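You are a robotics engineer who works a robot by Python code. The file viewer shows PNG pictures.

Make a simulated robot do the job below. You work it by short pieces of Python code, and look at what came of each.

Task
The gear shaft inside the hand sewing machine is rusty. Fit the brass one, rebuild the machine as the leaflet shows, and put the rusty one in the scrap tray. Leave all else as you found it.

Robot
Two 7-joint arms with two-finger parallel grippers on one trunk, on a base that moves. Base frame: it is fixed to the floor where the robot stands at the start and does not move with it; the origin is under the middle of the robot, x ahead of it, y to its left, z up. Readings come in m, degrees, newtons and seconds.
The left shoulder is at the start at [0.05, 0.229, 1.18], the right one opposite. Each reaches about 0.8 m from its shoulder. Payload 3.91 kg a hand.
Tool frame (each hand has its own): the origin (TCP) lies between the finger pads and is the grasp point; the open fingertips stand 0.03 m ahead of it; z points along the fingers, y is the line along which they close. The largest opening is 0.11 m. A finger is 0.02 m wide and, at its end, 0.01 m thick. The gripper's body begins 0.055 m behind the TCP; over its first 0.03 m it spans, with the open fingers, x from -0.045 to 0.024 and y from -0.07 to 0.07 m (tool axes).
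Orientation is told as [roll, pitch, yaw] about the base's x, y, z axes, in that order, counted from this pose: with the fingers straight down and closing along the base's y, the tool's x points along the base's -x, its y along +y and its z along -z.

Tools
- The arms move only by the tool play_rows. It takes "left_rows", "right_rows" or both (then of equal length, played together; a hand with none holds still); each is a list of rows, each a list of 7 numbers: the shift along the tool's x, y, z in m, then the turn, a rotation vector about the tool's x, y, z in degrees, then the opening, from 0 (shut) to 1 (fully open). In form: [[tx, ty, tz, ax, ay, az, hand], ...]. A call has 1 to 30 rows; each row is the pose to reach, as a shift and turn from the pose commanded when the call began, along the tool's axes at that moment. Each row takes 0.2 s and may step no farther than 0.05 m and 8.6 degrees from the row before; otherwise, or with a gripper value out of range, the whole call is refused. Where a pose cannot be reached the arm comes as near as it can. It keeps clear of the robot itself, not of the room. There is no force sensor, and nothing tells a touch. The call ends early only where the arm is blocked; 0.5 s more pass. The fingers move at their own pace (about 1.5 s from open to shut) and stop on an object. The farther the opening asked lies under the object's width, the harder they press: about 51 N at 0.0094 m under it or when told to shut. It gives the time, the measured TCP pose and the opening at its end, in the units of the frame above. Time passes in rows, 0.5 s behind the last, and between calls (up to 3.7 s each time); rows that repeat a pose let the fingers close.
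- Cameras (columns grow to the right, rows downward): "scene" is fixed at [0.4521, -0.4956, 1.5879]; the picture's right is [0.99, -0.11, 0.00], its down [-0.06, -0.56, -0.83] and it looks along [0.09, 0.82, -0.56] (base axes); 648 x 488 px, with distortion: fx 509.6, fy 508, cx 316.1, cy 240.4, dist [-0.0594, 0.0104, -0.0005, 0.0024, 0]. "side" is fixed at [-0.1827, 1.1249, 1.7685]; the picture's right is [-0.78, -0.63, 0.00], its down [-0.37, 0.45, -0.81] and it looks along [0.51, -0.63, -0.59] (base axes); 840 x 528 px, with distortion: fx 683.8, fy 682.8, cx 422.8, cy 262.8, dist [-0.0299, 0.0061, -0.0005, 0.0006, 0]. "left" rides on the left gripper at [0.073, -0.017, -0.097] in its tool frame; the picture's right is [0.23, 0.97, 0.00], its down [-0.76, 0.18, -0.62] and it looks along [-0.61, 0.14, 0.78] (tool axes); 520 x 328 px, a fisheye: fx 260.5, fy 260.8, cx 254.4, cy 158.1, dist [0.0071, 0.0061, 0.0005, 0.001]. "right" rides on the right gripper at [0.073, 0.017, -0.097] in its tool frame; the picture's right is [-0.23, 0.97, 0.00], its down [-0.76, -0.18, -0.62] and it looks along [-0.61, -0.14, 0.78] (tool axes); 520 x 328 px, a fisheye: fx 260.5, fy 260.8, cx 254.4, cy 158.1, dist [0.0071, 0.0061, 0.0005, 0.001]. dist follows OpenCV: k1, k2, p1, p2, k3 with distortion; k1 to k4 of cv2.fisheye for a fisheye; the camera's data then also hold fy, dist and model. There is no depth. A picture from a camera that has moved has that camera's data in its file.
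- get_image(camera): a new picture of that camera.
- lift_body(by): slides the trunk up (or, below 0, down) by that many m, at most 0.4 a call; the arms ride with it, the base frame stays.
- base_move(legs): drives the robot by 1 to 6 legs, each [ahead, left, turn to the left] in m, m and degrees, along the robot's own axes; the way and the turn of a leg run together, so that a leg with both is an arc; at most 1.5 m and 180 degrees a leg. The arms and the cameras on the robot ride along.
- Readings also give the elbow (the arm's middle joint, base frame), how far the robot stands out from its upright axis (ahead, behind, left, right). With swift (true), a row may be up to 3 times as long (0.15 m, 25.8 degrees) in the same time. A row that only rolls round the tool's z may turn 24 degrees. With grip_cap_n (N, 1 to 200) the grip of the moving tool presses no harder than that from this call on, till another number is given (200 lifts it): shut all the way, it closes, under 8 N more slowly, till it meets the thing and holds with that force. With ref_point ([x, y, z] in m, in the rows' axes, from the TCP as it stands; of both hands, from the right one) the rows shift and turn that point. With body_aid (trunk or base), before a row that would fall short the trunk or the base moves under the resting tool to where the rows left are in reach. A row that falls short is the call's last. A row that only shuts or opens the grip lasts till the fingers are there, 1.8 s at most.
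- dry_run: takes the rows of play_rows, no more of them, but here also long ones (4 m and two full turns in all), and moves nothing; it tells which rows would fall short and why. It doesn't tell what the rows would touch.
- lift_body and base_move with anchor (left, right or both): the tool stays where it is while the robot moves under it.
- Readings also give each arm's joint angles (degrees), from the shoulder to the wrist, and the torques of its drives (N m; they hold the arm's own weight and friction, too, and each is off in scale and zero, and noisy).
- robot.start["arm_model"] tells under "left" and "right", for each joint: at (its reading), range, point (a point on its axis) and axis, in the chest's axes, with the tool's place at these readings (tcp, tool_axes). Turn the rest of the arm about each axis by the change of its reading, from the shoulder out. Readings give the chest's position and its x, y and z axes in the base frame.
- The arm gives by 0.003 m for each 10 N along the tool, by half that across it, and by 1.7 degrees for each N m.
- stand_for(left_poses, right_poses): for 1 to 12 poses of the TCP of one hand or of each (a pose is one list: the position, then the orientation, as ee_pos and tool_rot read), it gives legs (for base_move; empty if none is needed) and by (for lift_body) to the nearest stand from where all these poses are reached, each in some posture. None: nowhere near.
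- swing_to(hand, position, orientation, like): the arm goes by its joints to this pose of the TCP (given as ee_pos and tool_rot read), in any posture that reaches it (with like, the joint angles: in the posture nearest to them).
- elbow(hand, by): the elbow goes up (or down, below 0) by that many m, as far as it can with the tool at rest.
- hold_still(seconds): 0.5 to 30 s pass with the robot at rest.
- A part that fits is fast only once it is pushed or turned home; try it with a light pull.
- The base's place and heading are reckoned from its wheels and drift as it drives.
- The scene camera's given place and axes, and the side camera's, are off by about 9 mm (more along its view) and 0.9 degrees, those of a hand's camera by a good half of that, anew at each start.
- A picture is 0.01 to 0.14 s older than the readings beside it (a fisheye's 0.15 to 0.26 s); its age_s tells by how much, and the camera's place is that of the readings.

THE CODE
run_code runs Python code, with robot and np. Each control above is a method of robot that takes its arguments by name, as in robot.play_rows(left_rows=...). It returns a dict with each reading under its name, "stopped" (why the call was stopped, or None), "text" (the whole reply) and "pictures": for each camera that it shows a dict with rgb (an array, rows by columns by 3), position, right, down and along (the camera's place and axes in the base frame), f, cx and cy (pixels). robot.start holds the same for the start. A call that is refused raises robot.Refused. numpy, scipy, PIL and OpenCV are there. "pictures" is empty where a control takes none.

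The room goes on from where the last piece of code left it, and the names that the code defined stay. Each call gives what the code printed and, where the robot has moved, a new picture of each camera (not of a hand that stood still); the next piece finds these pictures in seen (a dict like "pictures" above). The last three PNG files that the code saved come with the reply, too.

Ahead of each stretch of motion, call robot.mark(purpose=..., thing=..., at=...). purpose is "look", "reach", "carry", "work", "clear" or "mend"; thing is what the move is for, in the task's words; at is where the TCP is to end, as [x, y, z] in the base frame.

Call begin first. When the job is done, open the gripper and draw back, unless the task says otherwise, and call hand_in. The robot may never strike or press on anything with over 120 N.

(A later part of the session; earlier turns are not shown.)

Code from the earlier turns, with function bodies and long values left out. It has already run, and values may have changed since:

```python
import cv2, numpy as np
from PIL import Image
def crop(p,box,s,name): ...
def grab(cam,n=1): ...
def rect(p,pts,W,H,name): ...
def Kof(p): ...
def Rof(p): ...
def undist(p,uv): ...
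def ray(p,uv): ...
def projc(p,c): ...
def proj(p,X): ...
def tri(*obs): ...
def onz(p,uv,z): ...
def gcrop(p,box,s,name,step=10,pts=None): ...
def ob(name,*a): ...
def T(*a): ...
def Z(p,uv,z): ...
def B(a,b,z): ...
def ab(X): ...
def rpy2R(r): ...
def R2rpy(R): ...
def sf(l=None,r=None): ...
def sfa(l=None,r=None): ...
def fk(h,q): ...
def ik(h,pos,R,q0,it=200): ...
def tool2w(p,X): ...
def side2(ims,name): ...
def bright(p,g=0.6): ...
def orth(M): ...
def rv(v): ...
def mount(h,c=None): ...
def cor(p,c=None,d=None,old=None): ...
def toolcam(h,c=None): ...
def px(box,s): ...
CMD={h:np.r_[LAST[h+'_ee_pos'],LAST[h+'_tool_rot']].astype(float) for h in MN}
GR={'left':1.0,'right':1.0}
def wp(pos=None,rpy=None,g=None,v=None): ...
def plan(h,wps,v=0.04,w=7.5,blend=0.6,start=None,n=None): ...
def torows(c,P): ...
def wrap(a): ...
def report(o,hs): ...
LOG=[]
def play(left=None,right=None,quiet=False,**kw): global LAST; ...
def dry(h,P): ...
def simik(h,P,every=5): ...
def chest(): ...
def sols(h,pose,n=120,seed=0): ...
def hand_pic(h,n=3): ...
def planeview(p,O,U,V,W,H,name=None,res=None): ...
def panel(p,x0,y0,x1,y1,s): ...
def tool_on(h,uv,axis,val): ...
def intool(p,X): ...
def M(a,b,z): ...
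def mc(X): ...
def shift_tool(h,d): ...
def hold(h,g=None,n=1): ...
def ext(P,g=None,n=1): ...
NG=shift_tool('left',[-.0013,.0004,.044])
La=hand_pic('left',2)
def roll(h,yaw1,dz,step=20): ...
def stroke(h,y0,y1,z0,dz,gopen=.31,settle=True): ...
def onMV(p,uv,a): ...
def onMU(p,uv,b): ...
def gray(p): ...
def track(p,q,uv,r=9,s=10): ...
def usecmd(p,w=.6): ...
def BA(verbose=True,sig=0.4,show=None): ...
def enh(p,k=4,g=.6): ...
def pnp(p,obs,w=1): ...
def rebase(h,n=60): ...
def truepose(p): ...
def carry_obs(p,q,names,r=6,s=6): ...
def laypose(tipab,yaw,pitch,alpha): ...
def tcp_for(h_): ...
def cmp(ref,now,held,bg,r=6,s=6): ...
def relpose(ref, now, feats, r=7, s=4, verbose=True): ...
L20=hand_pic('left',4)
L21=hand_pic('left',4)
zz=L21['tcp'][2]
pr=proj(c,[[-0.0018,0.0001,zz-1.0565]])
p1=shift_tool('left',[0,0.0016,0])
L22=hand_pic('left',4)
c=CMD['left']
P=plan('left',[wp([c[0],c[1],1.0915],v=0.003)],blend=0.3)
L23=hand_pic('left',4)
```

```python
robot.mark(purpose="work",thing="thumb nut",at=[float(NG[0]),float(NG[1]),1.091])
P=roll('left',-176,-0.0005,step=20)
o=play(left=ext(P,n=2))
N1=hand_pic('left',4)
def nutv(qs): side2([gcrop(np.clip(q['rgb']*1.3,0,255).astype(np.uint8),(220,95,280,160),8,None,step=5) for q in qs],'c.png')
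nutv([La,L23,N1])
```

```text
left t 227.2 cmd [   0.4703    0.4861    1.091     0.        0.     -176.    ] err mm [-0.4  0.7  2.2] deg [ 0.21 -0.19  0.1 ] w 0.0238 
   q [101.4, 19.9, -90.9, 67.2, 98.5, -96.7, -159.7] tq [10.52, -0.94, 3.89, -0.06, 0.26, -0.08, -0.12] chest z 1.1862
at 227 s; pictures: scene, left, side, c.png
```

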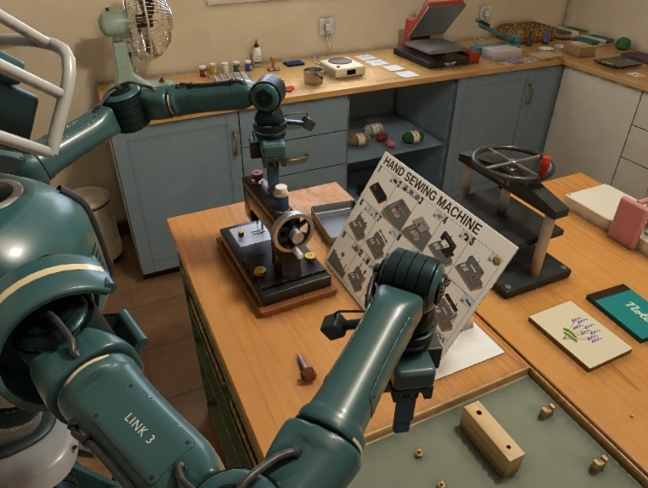

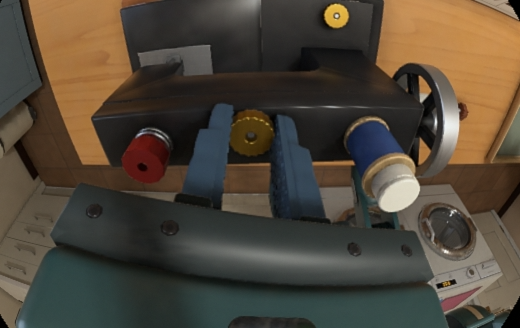

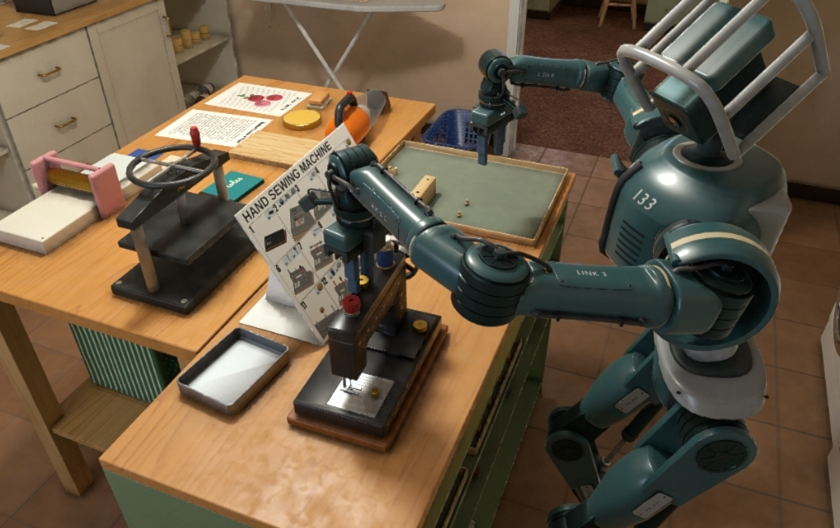

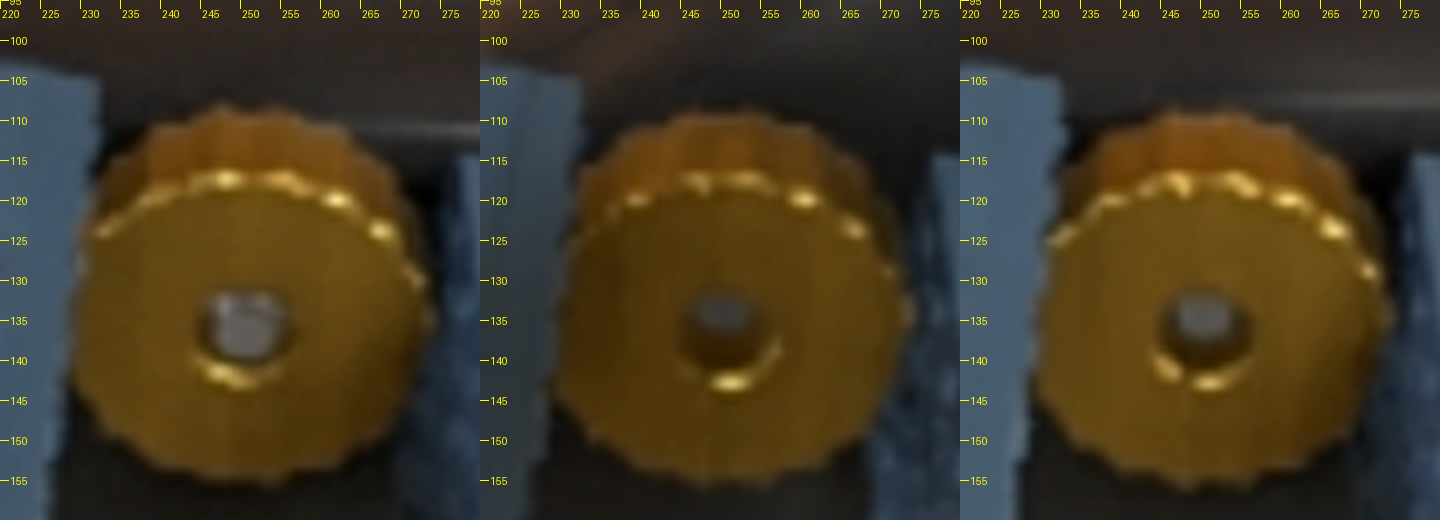

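```python
o=stroke('left',152,-176,1.093,-0.0015)
N2=hand_pic('left',4)
nutv([La,N1,N2])
```

```text
gripped 0.0239 [0.4705, 0.4861, 1.0935] [112.4, 17.5, -111.3, 66.7, 115.2, -86.3, 165.0]
left t 235.8 cmd [   0.4703    0.4861    1.0915    0.        0.     -176.    ] err mm [0.6 1.7 0.7] deg [ 0.31 -0.08  0.1 ] w 0.0238 
   q [100.9, 19.8, -90.5, 67.1, 98.1, -96.9, -159.7] tq [12.6, -1.0, 5.39, -0.19, 0.34, -0.12, -0.12] chest z 1.1861
at 236 s; pictures: scene, side, c.png
```

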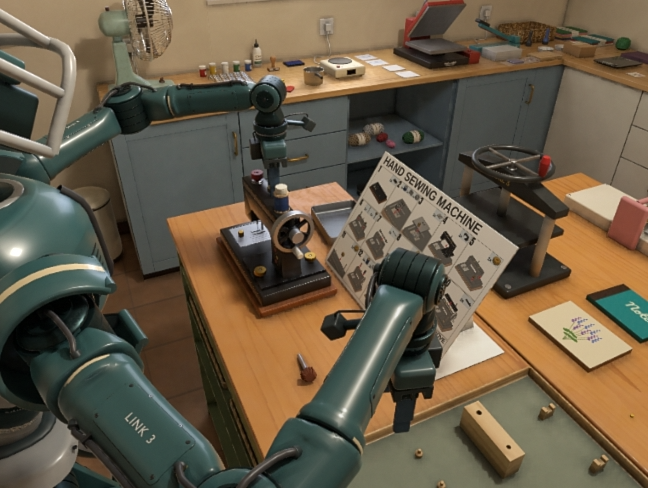

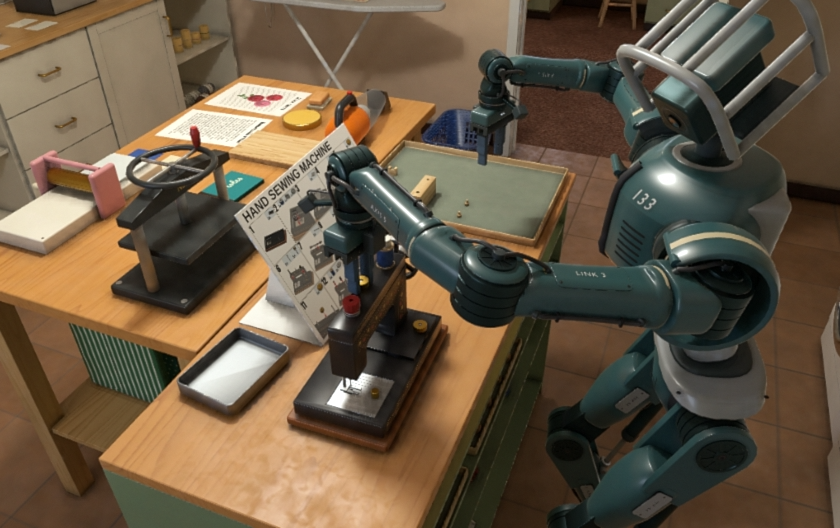

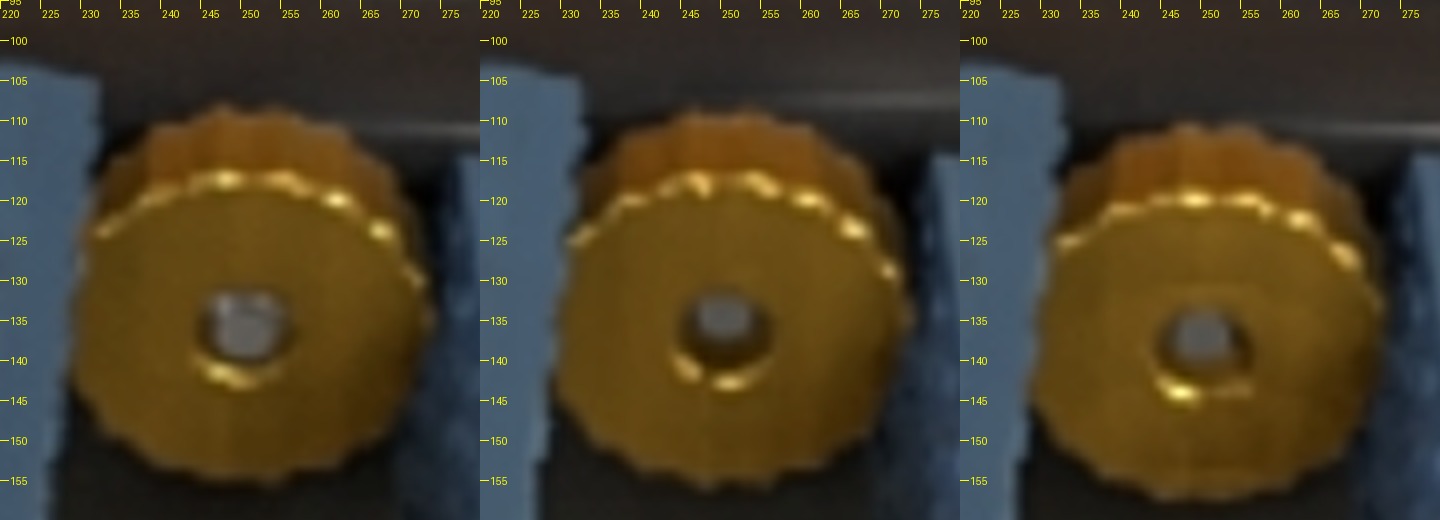

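```python
CMD_=CMD['left'].copy()
o=stroke('left',152,-176,1.0927,-0.0013)
N3=hand_pic('left',4)
nutv([La,N2,N3])
```

```text
gripped 0.0238 [0.4697, 0.4865, 1.093] [111.7, 17.9, -110.3, 67.0, 114.3, -86.6, 165.0]
left t 244.5 cmd [   0.4703    0.4861    1.0914    0.        0.     -176.    ] err mm [-0.   0.9  1.5] deg [ 0.1   0.01 -0.1 ] w 0.0238 
   q [100.5, 19.9, -90.4, 67.2, 97.9, -96.8, -160.0] tq [11.92, -1.32, 4.7, 0.34, 0.55, 0.02, -0.14] chest z 1.1903
at 245 s; pictures: scene, side, c.png
```

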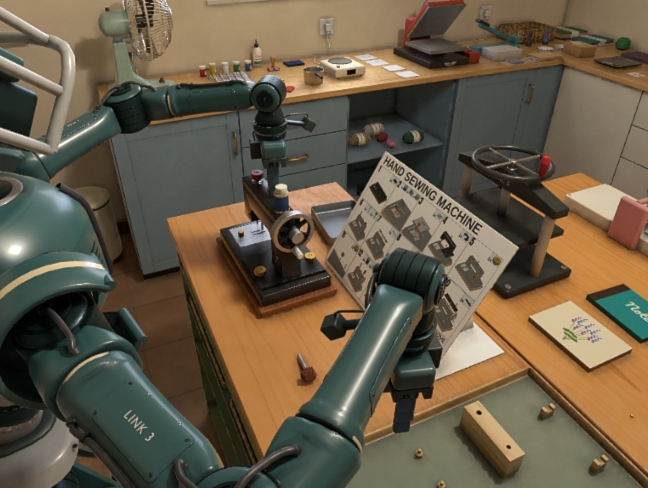

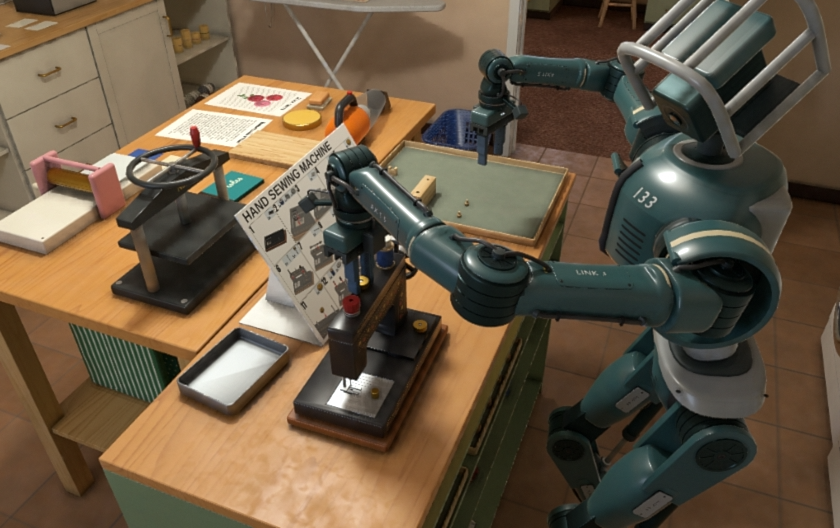

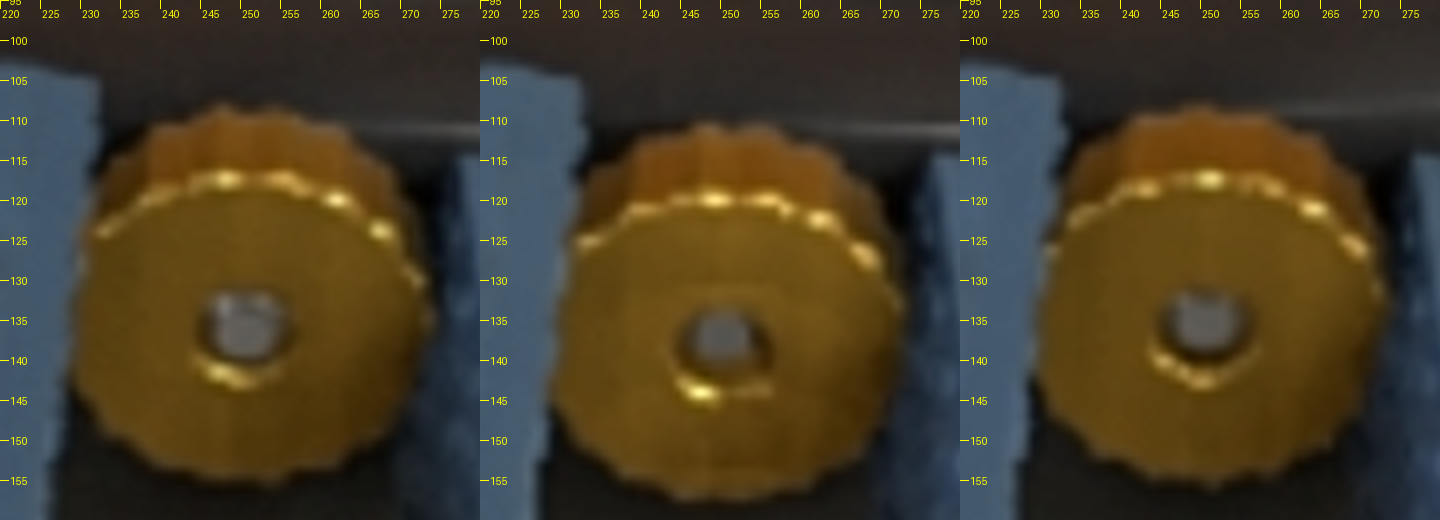

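```python
def stroke2(h,y0,y1,z0,dz,cap,gopen=.31,step=18):
    c=np.r_[CMD[h],GR[h]]; a=c.copy(); a[2]=z0
    b=a.copy(); b[6]=gopen
    sv=(CMD[h].copy(),GR[h]); CMD[h]=b[:6].copy(); GR[h]=gopen
    P1=roll(h,y0,0,step=23); CMD[h],GR[h]=sv
    P=np.r_[b[None],P1]
    o=play(**{h:ext(P,0,1)},quiet=True,grip_cap_n=cap)
    print('gripped',o[h+'_gripper_width'],o[h+'_ee_pos'],o[h+'_joint angles'])
    if o['stopped']: return o
    return play(**{h:ext(roll(h,y1,dz,step=step))})
o=stroke2('left',152,-28,1.0914,-0.0006,25)
N4=hand_pic('left',4)
nutv([La,N3,N4])
```

```text
gripped 0.0245 [0.4707, 0.4859, 1.0914] [112.1, 17.6, -111.4, 66.8, 115.1, -86.1, 164.7]
left t 252.3 cmd [  0.4703   0.4861   1.0908   0.       0.     -28.    ] err mm [-2.5  1.2  1.1] deg [ 0.09  0.18 -0.1 ] w 0.024 
   q [104.4, 19.8, -97.2, 67.4, 103.3, -93.4, -12.5] tq [12.87, -1.01, 5.81, -0.99, -0.16, 0.62, -0.15] chest z 1.1877
at 252 s; pictures: scene, left, side, c.png
```

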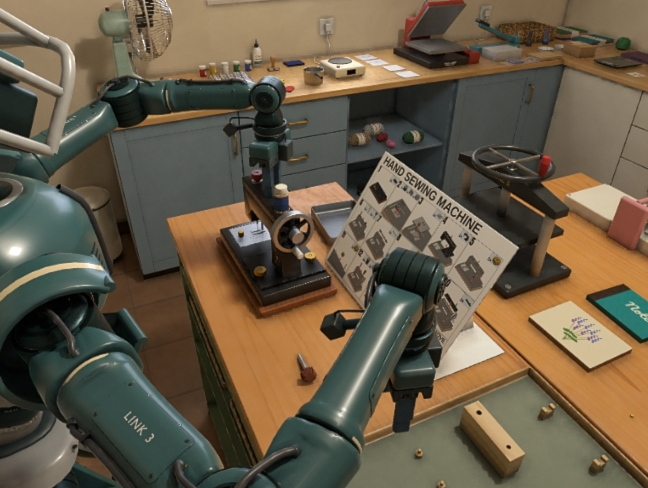

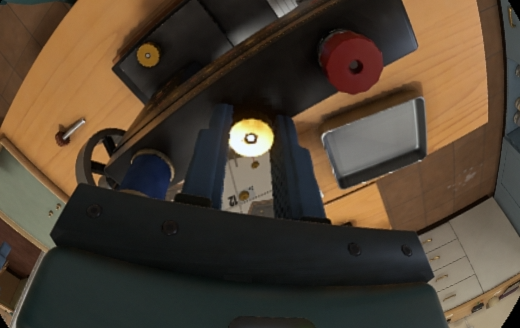

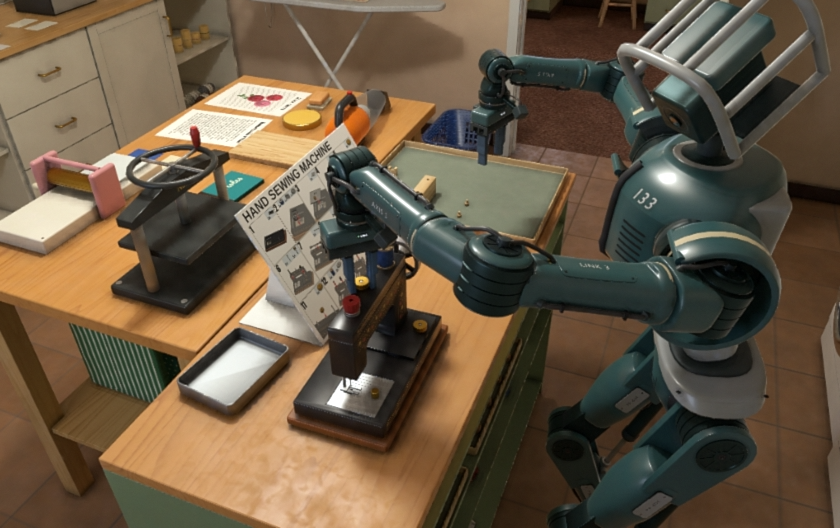

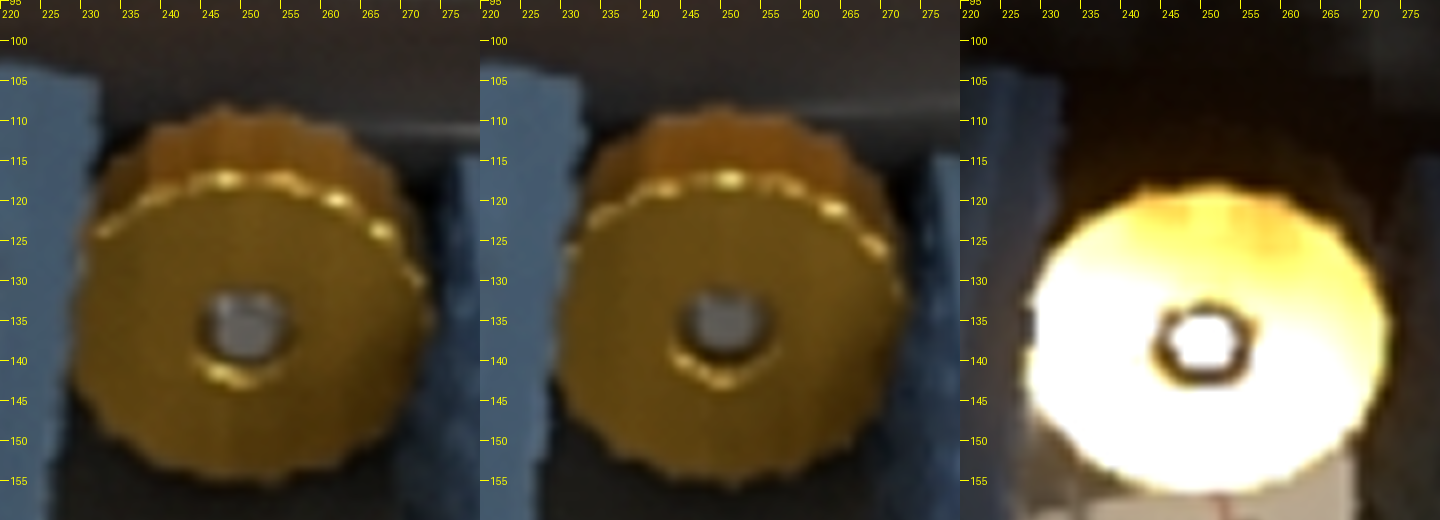

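```python
for y1 in (-75,-125,-172):
    o=play(left=ext(roll('left',y1,-0.0001,step=16)))
    tq=[v for k,v in o.items() if 'torq' in k and 'left' in k][0]
    if o['stopped'] or tq[6]<-0.3: break
N5=hand_pic('left',4)
nutv([La,N3,N5])
```

```text
left t 253.4 cmd [  0.4703   0.4861   1.0907   0.       0.     -75.    ] err mm [-0.6  1.7 -0.1] deg [0.46 0.23 0.2 ] w 0.024 
   q [102.8, 19.7, -94.1, 67.1, 100.7, -95.2, -59.0] tq [12.89, -2.23, 5.79, -0.67, 0.03, 0.52, -0.1] chest z 1.1872
left t 254.7 cmd [   0.4703    0.4861    1.0906    0.        0.     -125.    ] err mm [ 0.1 -0.6  0.1] deg [ 0.03  0.22 -0.1 ] w 0.024 
   q [101.8, 19.7, -92.6, 66.9, 99.7, -95.9, -109.1] tq [12.64, -2.41, 5.83, -0.25, 0.63, 0.26, -0.12] chest z 1.1875
left t 255.8 cmd [   0.4703    0.4861    1.0905    0.        0.     -172.    ] err mm [0.7 0.6 0.8] deg [ 0.11 -0.09 -0.1 ] w 0.024 
   q [99.9, 19.9, -89.6, 67.5, 97.0, -97.0, -155.7] tq [12.52, -1.27, 5.32, -0.01, 0.33, -0.15, -0.12] chest z 1.1907
at 256 s; pictures: scene, left, side, c.png
```

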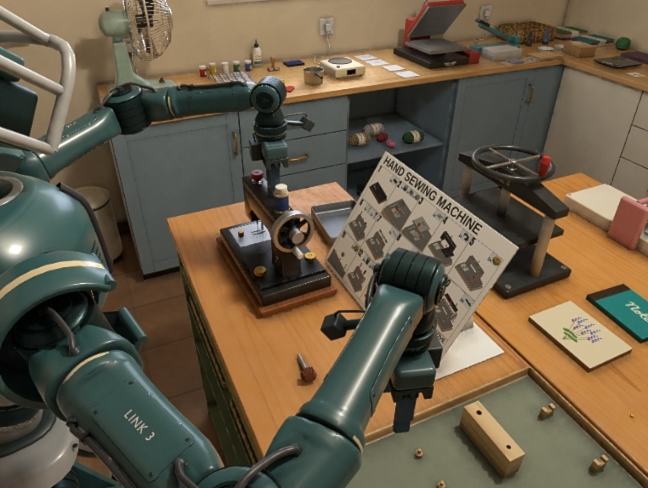

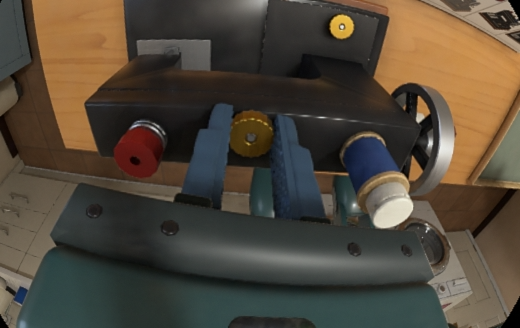

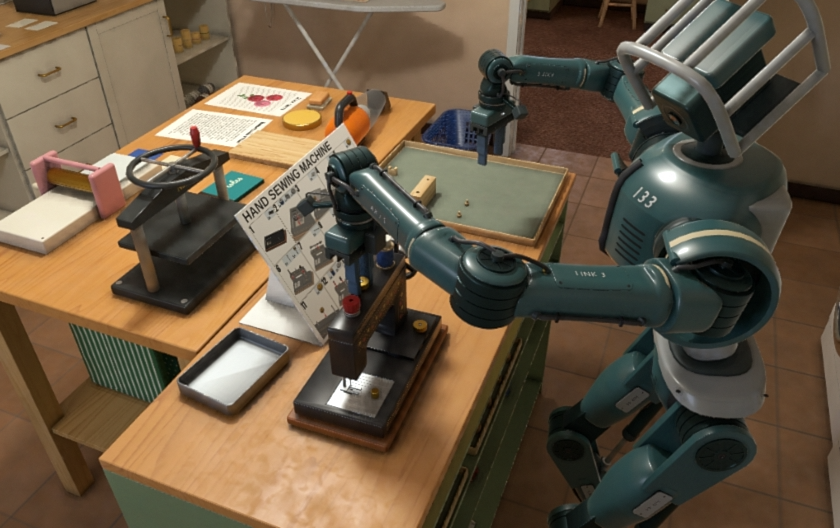

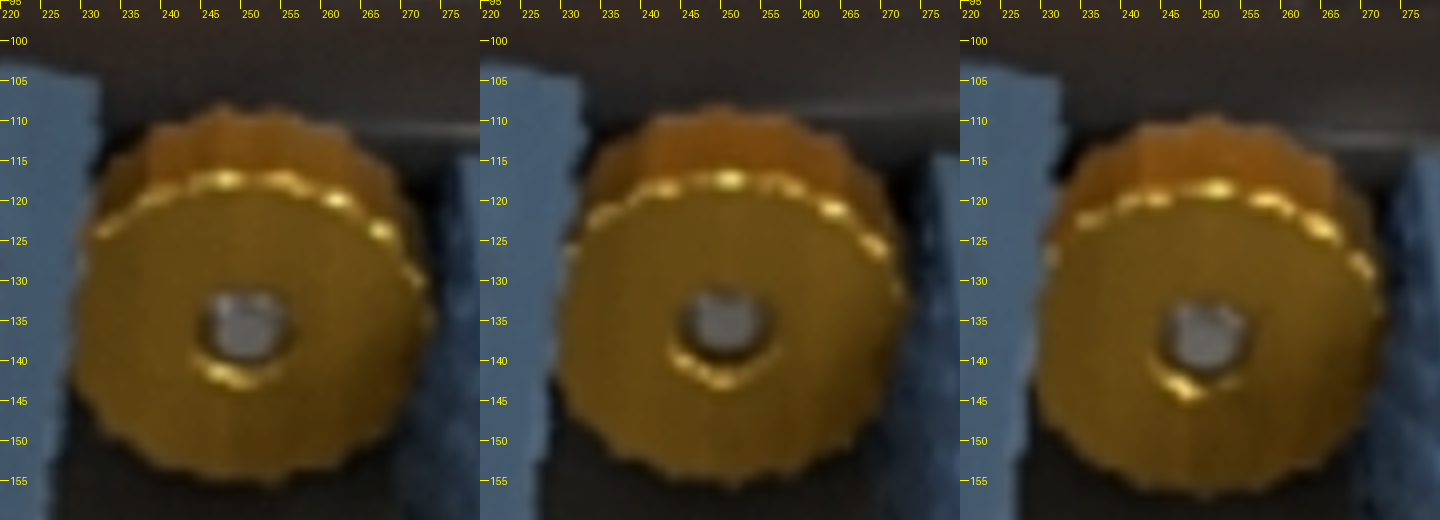

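```python
def unwrap(q,c,name=None):
    # polar unwrap of nut's top face in tool plane
    cam=toolcam('left'); C=tool_on('left',c,2,0.020)
    an=np.radians(np.arange(-180,180,.5)); rs=np.arange(0.009,0.0145,0.00005)
    A,R=np.meshgrid(an,rs); X=np.c_[C[0]+R.ravel()*np.cos(A.ravel()),C[1]+R.ravel()*np.sin(A.ravel()),np.full(A.size,C[2])]
    m=proj(cam,X).reshape(*A.shape,2).astype(np.float32)
    return cv2.remap(q['rgb'],m[...,0],m[...,1],cv2.INTER_CUBIC)
ims=[unwrap(N4,(250.5,137.7)),unwrap(N5,(250.5,137.7)),unwrap(N3,(250.5,136.3)),unwrap(La,(250.5,136.6))]
Image.fromarray(np.vstack(ims)).resize((1440,880)).save('c.png')
side2([gcrop(np.clip(q['rgb']*1.5,0,255).astype(np.uint8),(238,125,263,150),20,None,step=5) for q in (La,N3,N5)],'d.png')
```

```text
at 256 s; pictures: c.png, d.png
```

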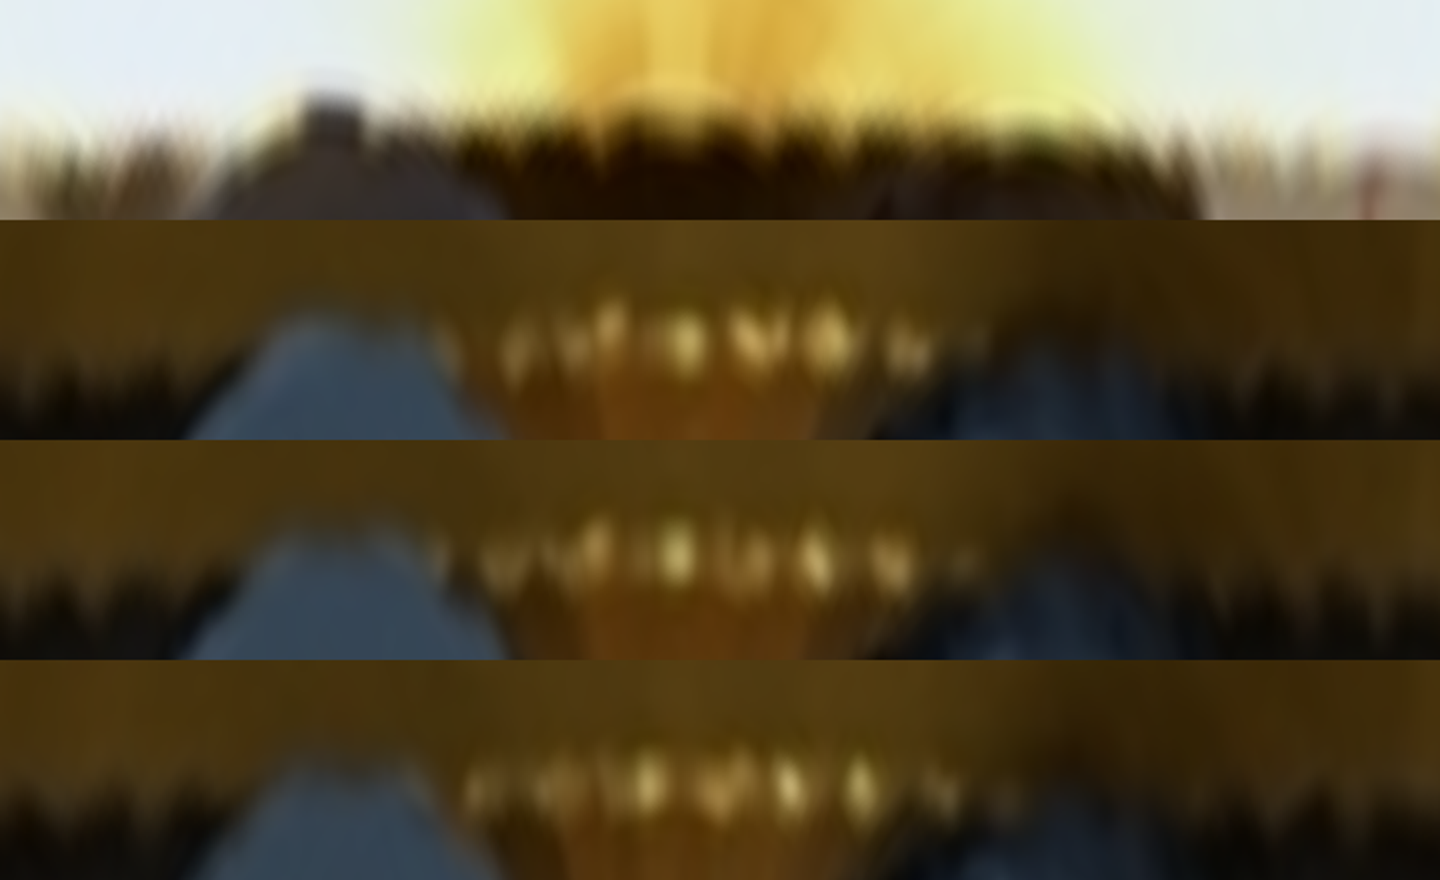

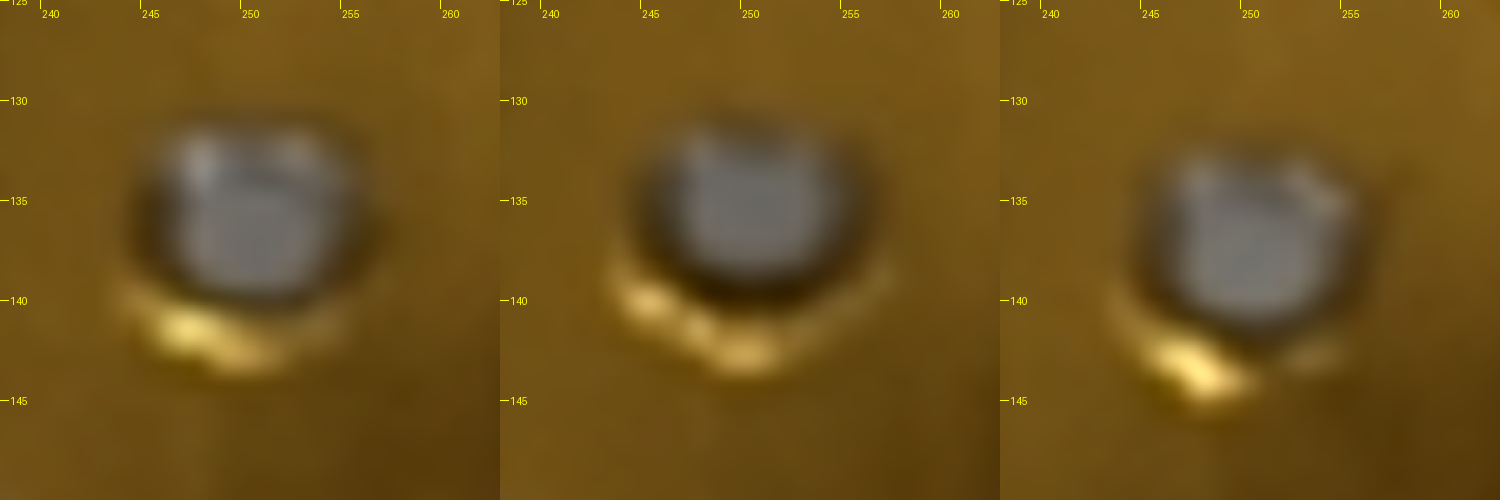

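```python
o=stroke2('left',8,-52,1.0908,-0.0002,25,step=15)
N6=hand_pic('left',3)
tq=[v for k,v in o.items() if 'torq' in k and 'left' in k][0]
if tq[6]>-0.25 and not o['stopped']:
    for y1 in (-112,-172):
        o=play(left=ext(roll('left',y1,-0.0001,step=15)))
        tq=[v for k,v in o.items() if 'torq' in k and 'left' in k][0]
        if o['stopped'] or tq[6]<-0.25: break
N7=hand_pic('left',4)
nutv([La,N6,N7])
```

```text
gripped 0.0241 [0.4705, 0.4871, 1.0907] [105.4, 19.4, -98.5, 67.0, 104.4, -92.8, 23.3]
left t 260.8 cmd [  0.4703   0.4861   1.0906   0.       0.     -52.    ] err mm [-0.5 -0.2  1.2] deg [ 0.14 -0.02 -0.1 ] w 0.0238 
   q [103.6, 19.7, -95.4, 67.4, 101.9, -94.2, -36.1] tq [12.76, -0.24, 5.55, -0.82, 0.03, -0.02, -0.13] chest z 1.1868
left t 262.2 cmd [   0.4703    0.4861    1.0905    0.        0.     -112.    ] err mm [-0.5 -0.5  1.6] deg [-0.09  0.04 -0.3 ] w 0.0238 
   q [101.6, 20.0, -92.4, 67.5, 99.6, -95.7, -96.1] tq [13.17, 0.17, 5.54, -1.49, -0.61, 0.29, -0.19] chest z 1.1891
left t 263.5 cmd [   0.4703    0.4861    1.0904    0.        0.     -172.    ] err mm [-2.1  0.1  0. ] deg [-0.04  0.3   0.5 ] w 0.0238 
   q [100.3, 19.9, -89.6, 67.1, 97.6, -97.7, -155.2] tq [12.99, -1.02, 5.63, -0.78, -0.34, 0.32, -0.29] chest z 1.186
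at 263 s; pictures: scene, side, c.png
```

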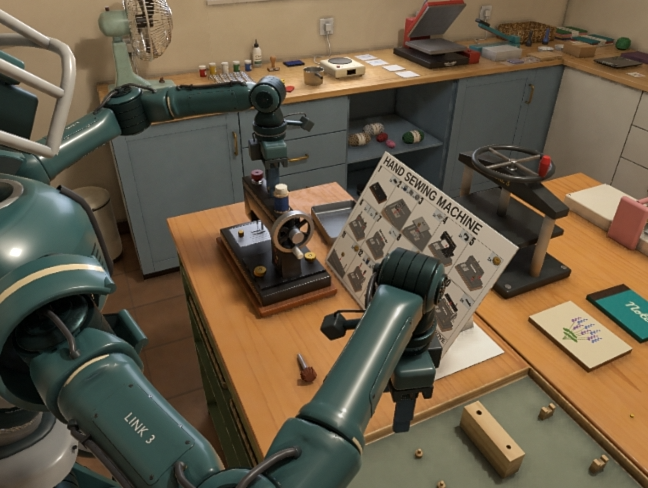

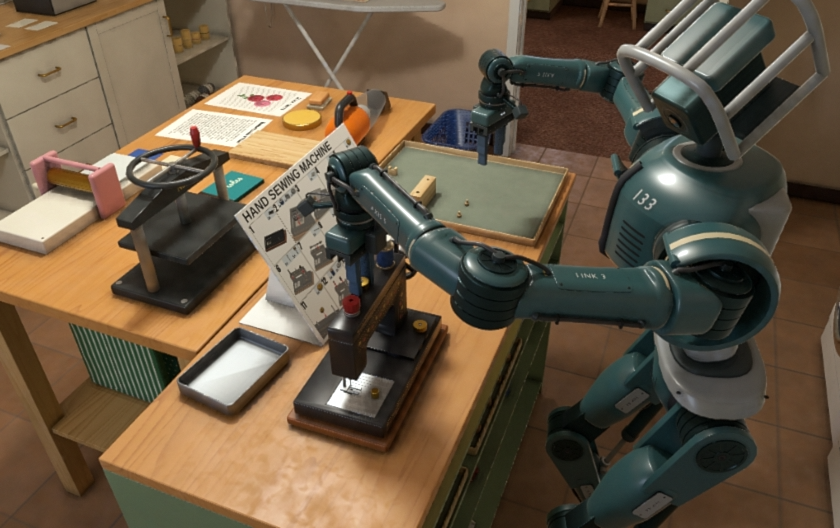

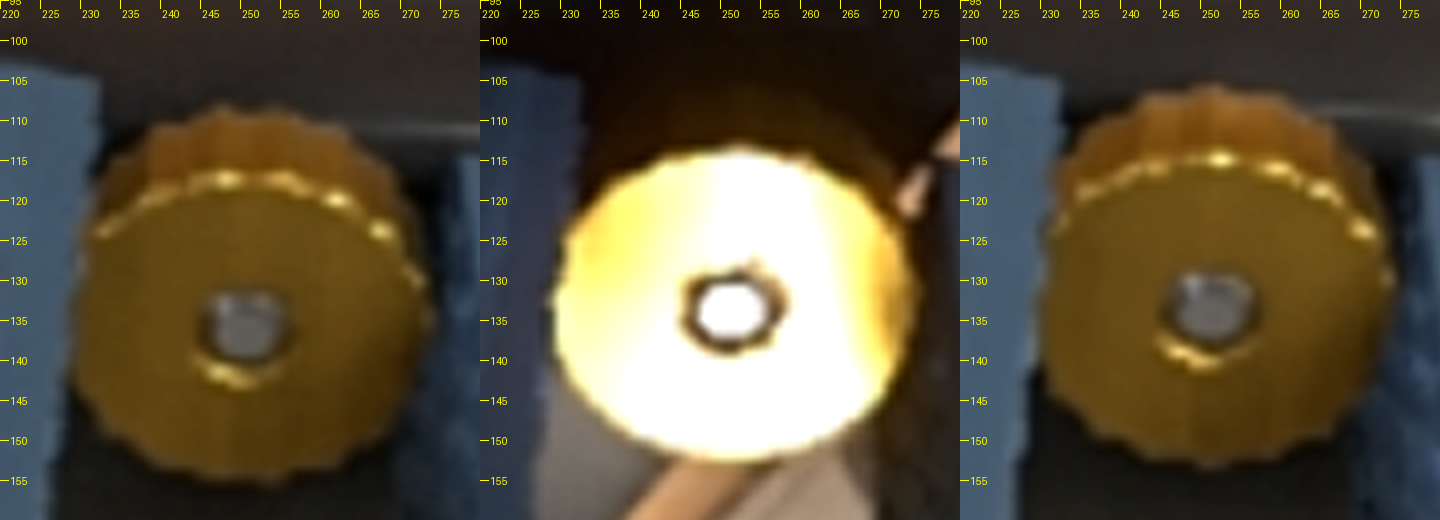

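```python
print(robot.start['arm_model']['left'].keys() if isinstance(robot.start['arm_model']['left'],dict) else robot.start['arm_model']['left'][-1])
am=robot.start['arm_model']['left']
print([j['range'] for j in am['joints']] if isinstance(am,dict) and 'joints' in am else am)
P=hold('left',None,2); P[0,5]=-176; P[1,5]=-180
dry('left',P)
o=play(left=P)
N8=hand_pic('left',4)
ims=[unwrap(N5,(250.5,137.7)),unwrap(N7,(251.5,133.8)),unwrap(N8,(251.5,133.8))]
Image.fromarray(np.vstack(ims)).resize((1440,660)).save('c.png')
```

```text
dict_keys(['at', 'range', 'point', 'axis', 'slides', 'tcp', 'tool_axes'])
{'at': [14.89, 123.9, 11.43, 99.98, 129.27, -108.06, 15.51], 'range': [[-66.0, 170.0], [-23.0, 147.0], [-147.0, 147.0], [2.0, 144.0], [-164.0, 164.0], [-115.0, 115.0], [-172.0, 172.0]], 'point': [[0.05, 0.1646, 0.0], [0.05, 0.229, 0.0], [0.0367, 0.3062, 0.0501], [0.0237, 0.4841, 0.1753], [0.1119, 0.4758, 0.2172], [0.2988, 0.4243, 0.2807], [0.2989, 0.4243, 0.2257]], 'axis': [[0.0, -1.0, 0.0], [0.9664, 0.0, 0.257], [0.1433, -0.83, -0.539], [0.4006, 0.5467, -0.7353], [-0.9161, 0.2527, -0.3113], [-0.2657, -0.9641, -0.0006], [-0.0015, -0.0002, 1.0]], 'slides': [False, False, False, False, False, False, False], 'tcp': [0.2991, 0.4243, 0.0907], 'tool_axes': [[-1.0, -0.0018, -0.0015], [-0.0018, 1.0, 0.0002], [0.0015, 0.0002, -1.0]]}
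every row is in reach
left t 264.2 cmd [   0.4703    0.4861    1.0904    0.        0.     -180.    ] err mm [-2.   0.2 -0.1] deg [-0.   0.3  0.4] w 0.0238 
   q [100.0, 20.0, -89.8, 67.4, 97.4, -97.2, -163.3] tq [13.65, -1.16, 5.59, -0.81, -0.21, 0.35, -0.33] chest z 1.1914
at 264 s; pictures: scene, left, side, c.png
```

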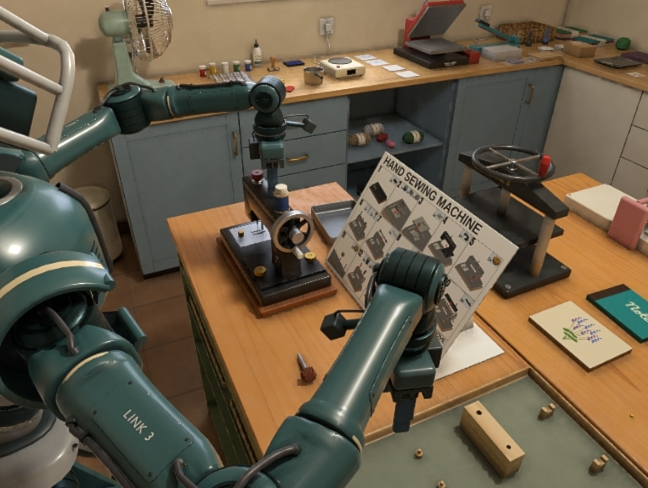

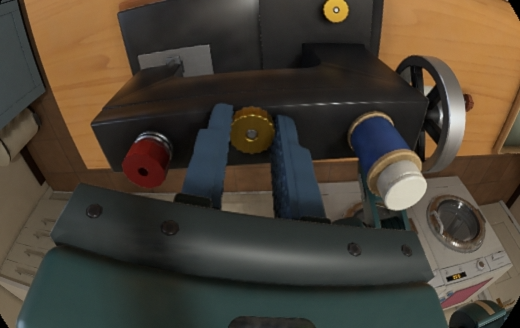

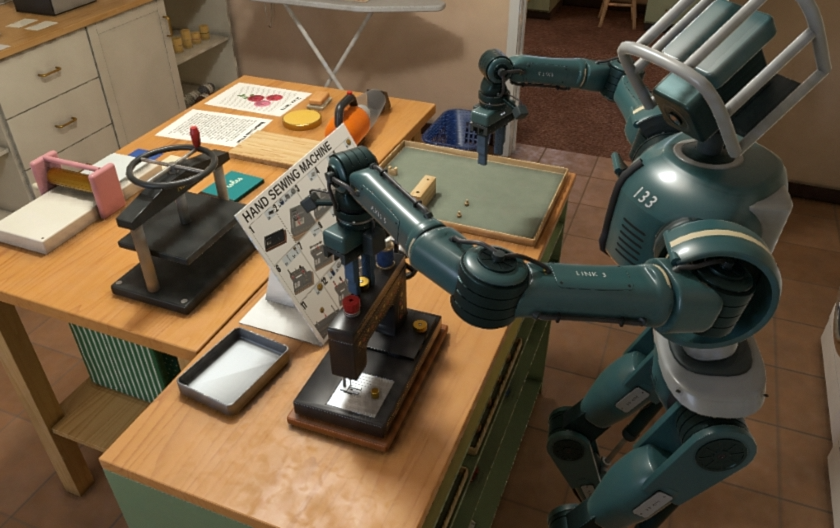

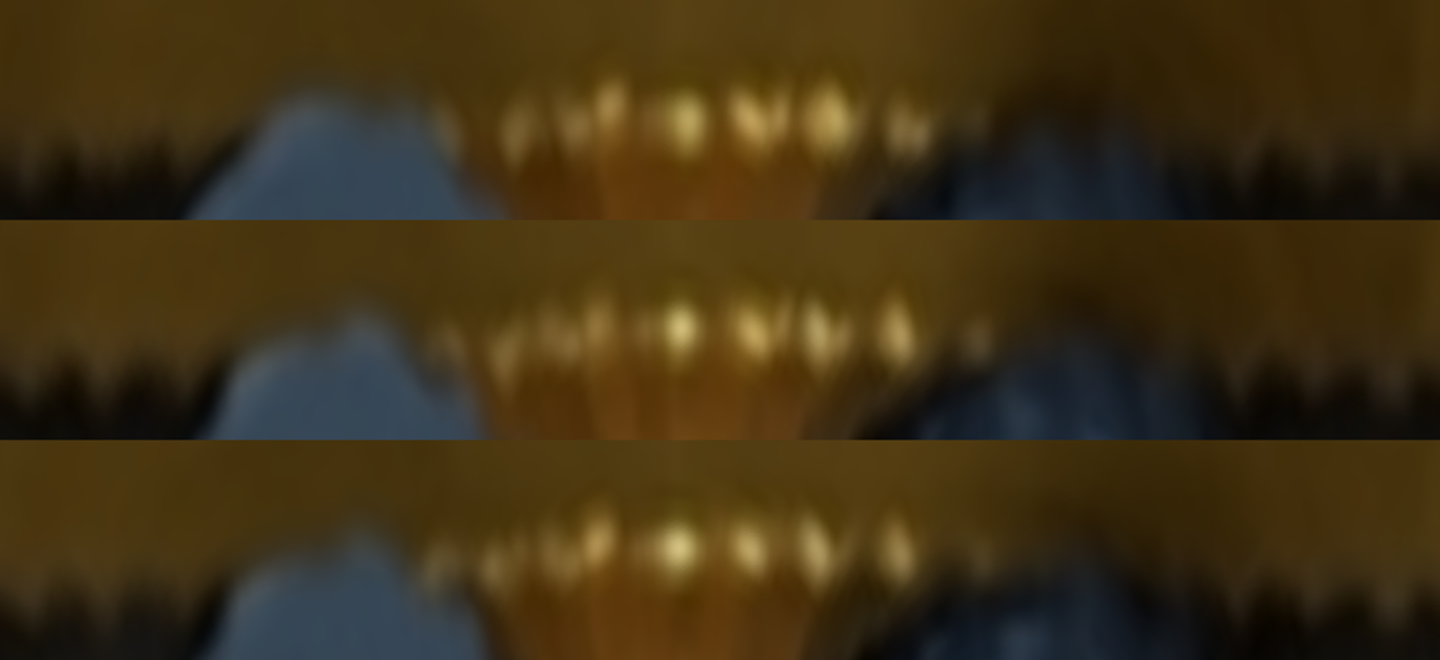

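```python
o=stroke2('left',-112,-142,1.0905,0,30,step=10)
N9=hand_pic('left',3)
tq=[v for k,v in o.items() if 'torq' in k and 'left' in k][0]
if tq[6]>-0.5 and not o['stopped']:
    o=play(left=ext(roll('left',-172,0,step=10)))
N10=hand_pic('left',4)
nutv([La,N9,N10])
```

```text
gripped 0.0244 [0.4687, 0.486, 1.0901] [102.3, 20.1, -93.2, 67.6, 100.3, -95.2, -95.6]
left t 267.9 cmd [   0.4703    0.4861    1.0905    0.        0.     -142.    ] err mm [-1.   0.5  0.3] deg [-0.05  0.22  0.5 ] w 0.0246 
   q [100.7, 19.8, -90.5, 66.9, 98.3, -97.0, -125.6] tq [13.01, -1.59, 5.63, -0.6, -0.07, 0.24, -0.36] chest z 1.1866
left t 269.0 cmd [   0.4703    0.4861    1.0905    0.        0.     -172.    ] err mm [-1.2  0.2  0.4] deg [0.17 0.23 0.5 ] w 0.0239 
   q [99.7, 19.9, -89.3, 67.3, 96.8, -97.4, -155.2] tq [13.13, -1.59, 5.79, -0.59, -0.12, 0.4, -0.34] chest z 1.1898
at 269 s; pictures: scene, left, side, c.png
```

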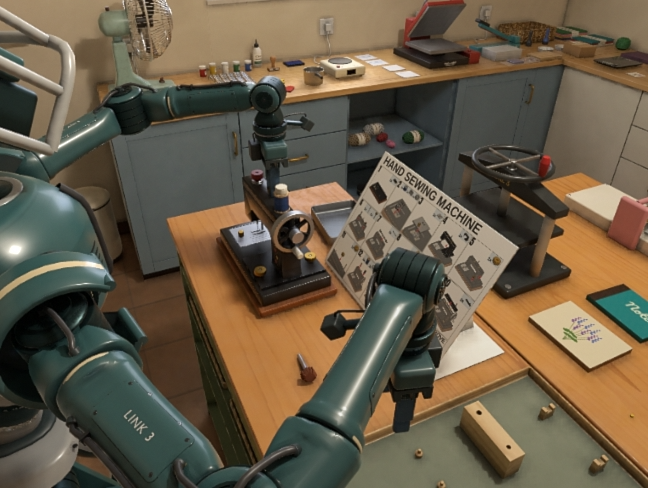

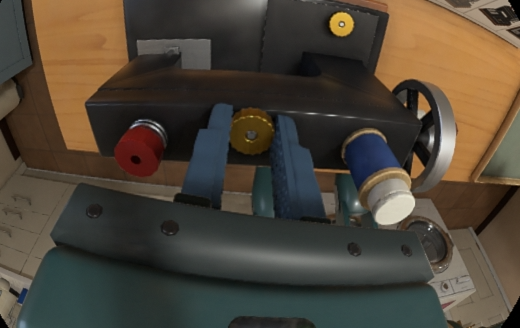

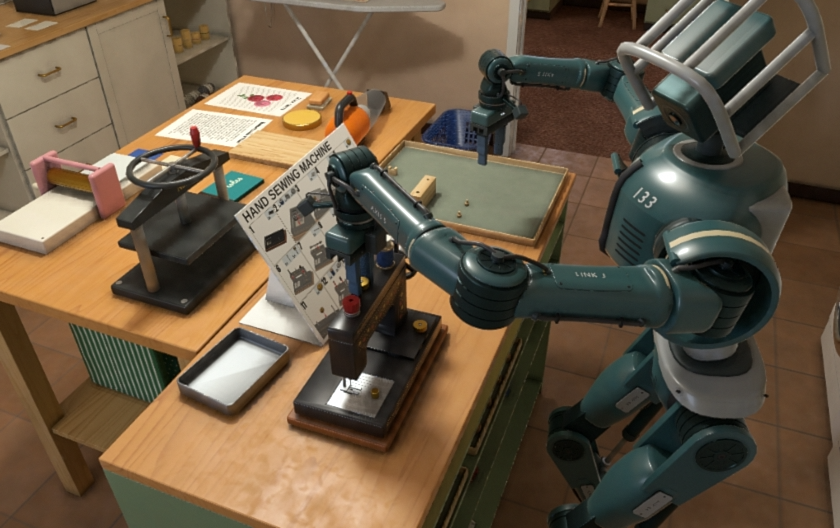

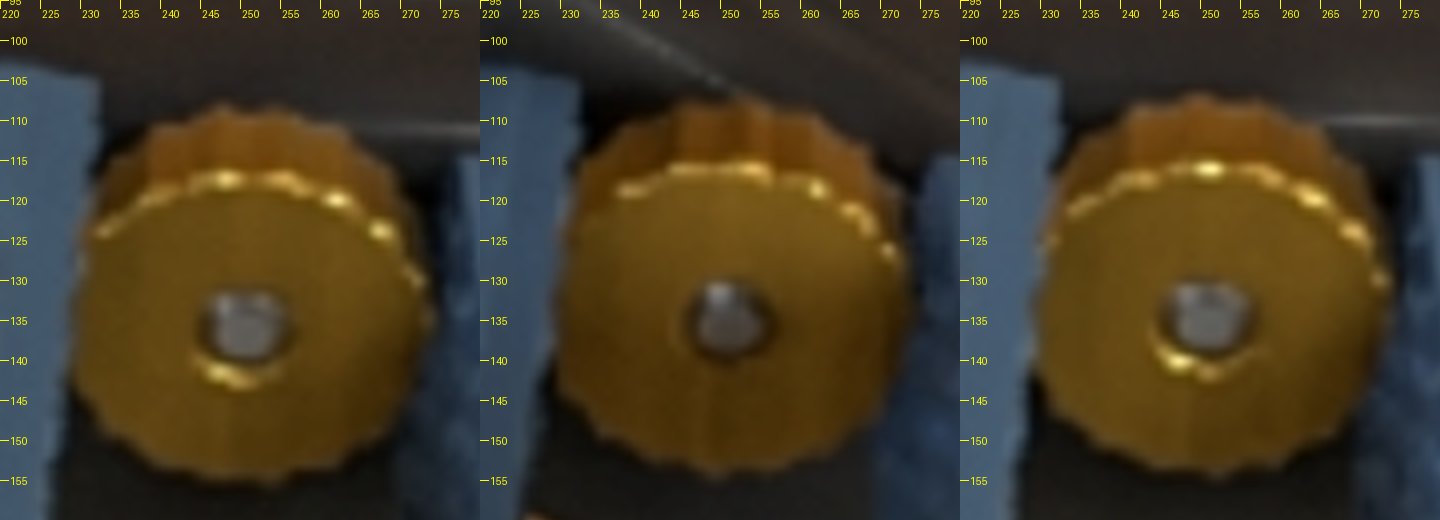

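```python
N10=hand_pic('left',10)
ims=[unwrap(N7,(251.5,133.8)),unwrap(N8,(251.5,133.8)),unwrap(N9,(251,135.2)),unwrap(N10,(251,135.2)),unwrap(La,(250.5,136.6))]
Image.fromarray(np.clip(np.vstack(ims)*1.6,0,255).astype(np.uint8)).resize((1440,1000)).save('c.png')
def face(q,c):
    cam=toolcam('left'); C=tool_on('left',c,2,0.020)
    g=np.linspace(-.013,.013,300); A,Bq=np.meshgrid(g,-g); X=np.c_[C[0]+Bq.ravel(),C[1]+A.ravel(),np.full(A.size,C[2])]
    m=proj(cam,X).reshape(*A.shape,2).astype(np.float32)
    im=cv2.remap(q['rgb'].astype(np.float32).mean(2),m[...,0],m[...,1],cv2.INTER_CUBIC)
    hp=im-cv2.GaussianBlur(im,(0,0),14)
    return Image.fromarray(np.clip(128+hp*25,0,255).astype(np.uint8)).convert('RGB')
side2([face(La,(250.5,136.6)),face(N5,(250.5,137.7)),face(N7,(251.5,133.8)),face(N8,(251.5,133.8)),face(N9,(251,135.2)),face(N10,(251,135.2))],'d.png')
side2([gcrop(np.clip(q['rgb']*1.5,0,255).astype(np.uint8),(238,y0,263,y0+25),18,None,step=5) for q,y0 in ((La,125),(N5,126),(N7,122),(N10,124))],'e.png')
```

```text
at 269 s; pictures: c.png, d.png, e.png
```

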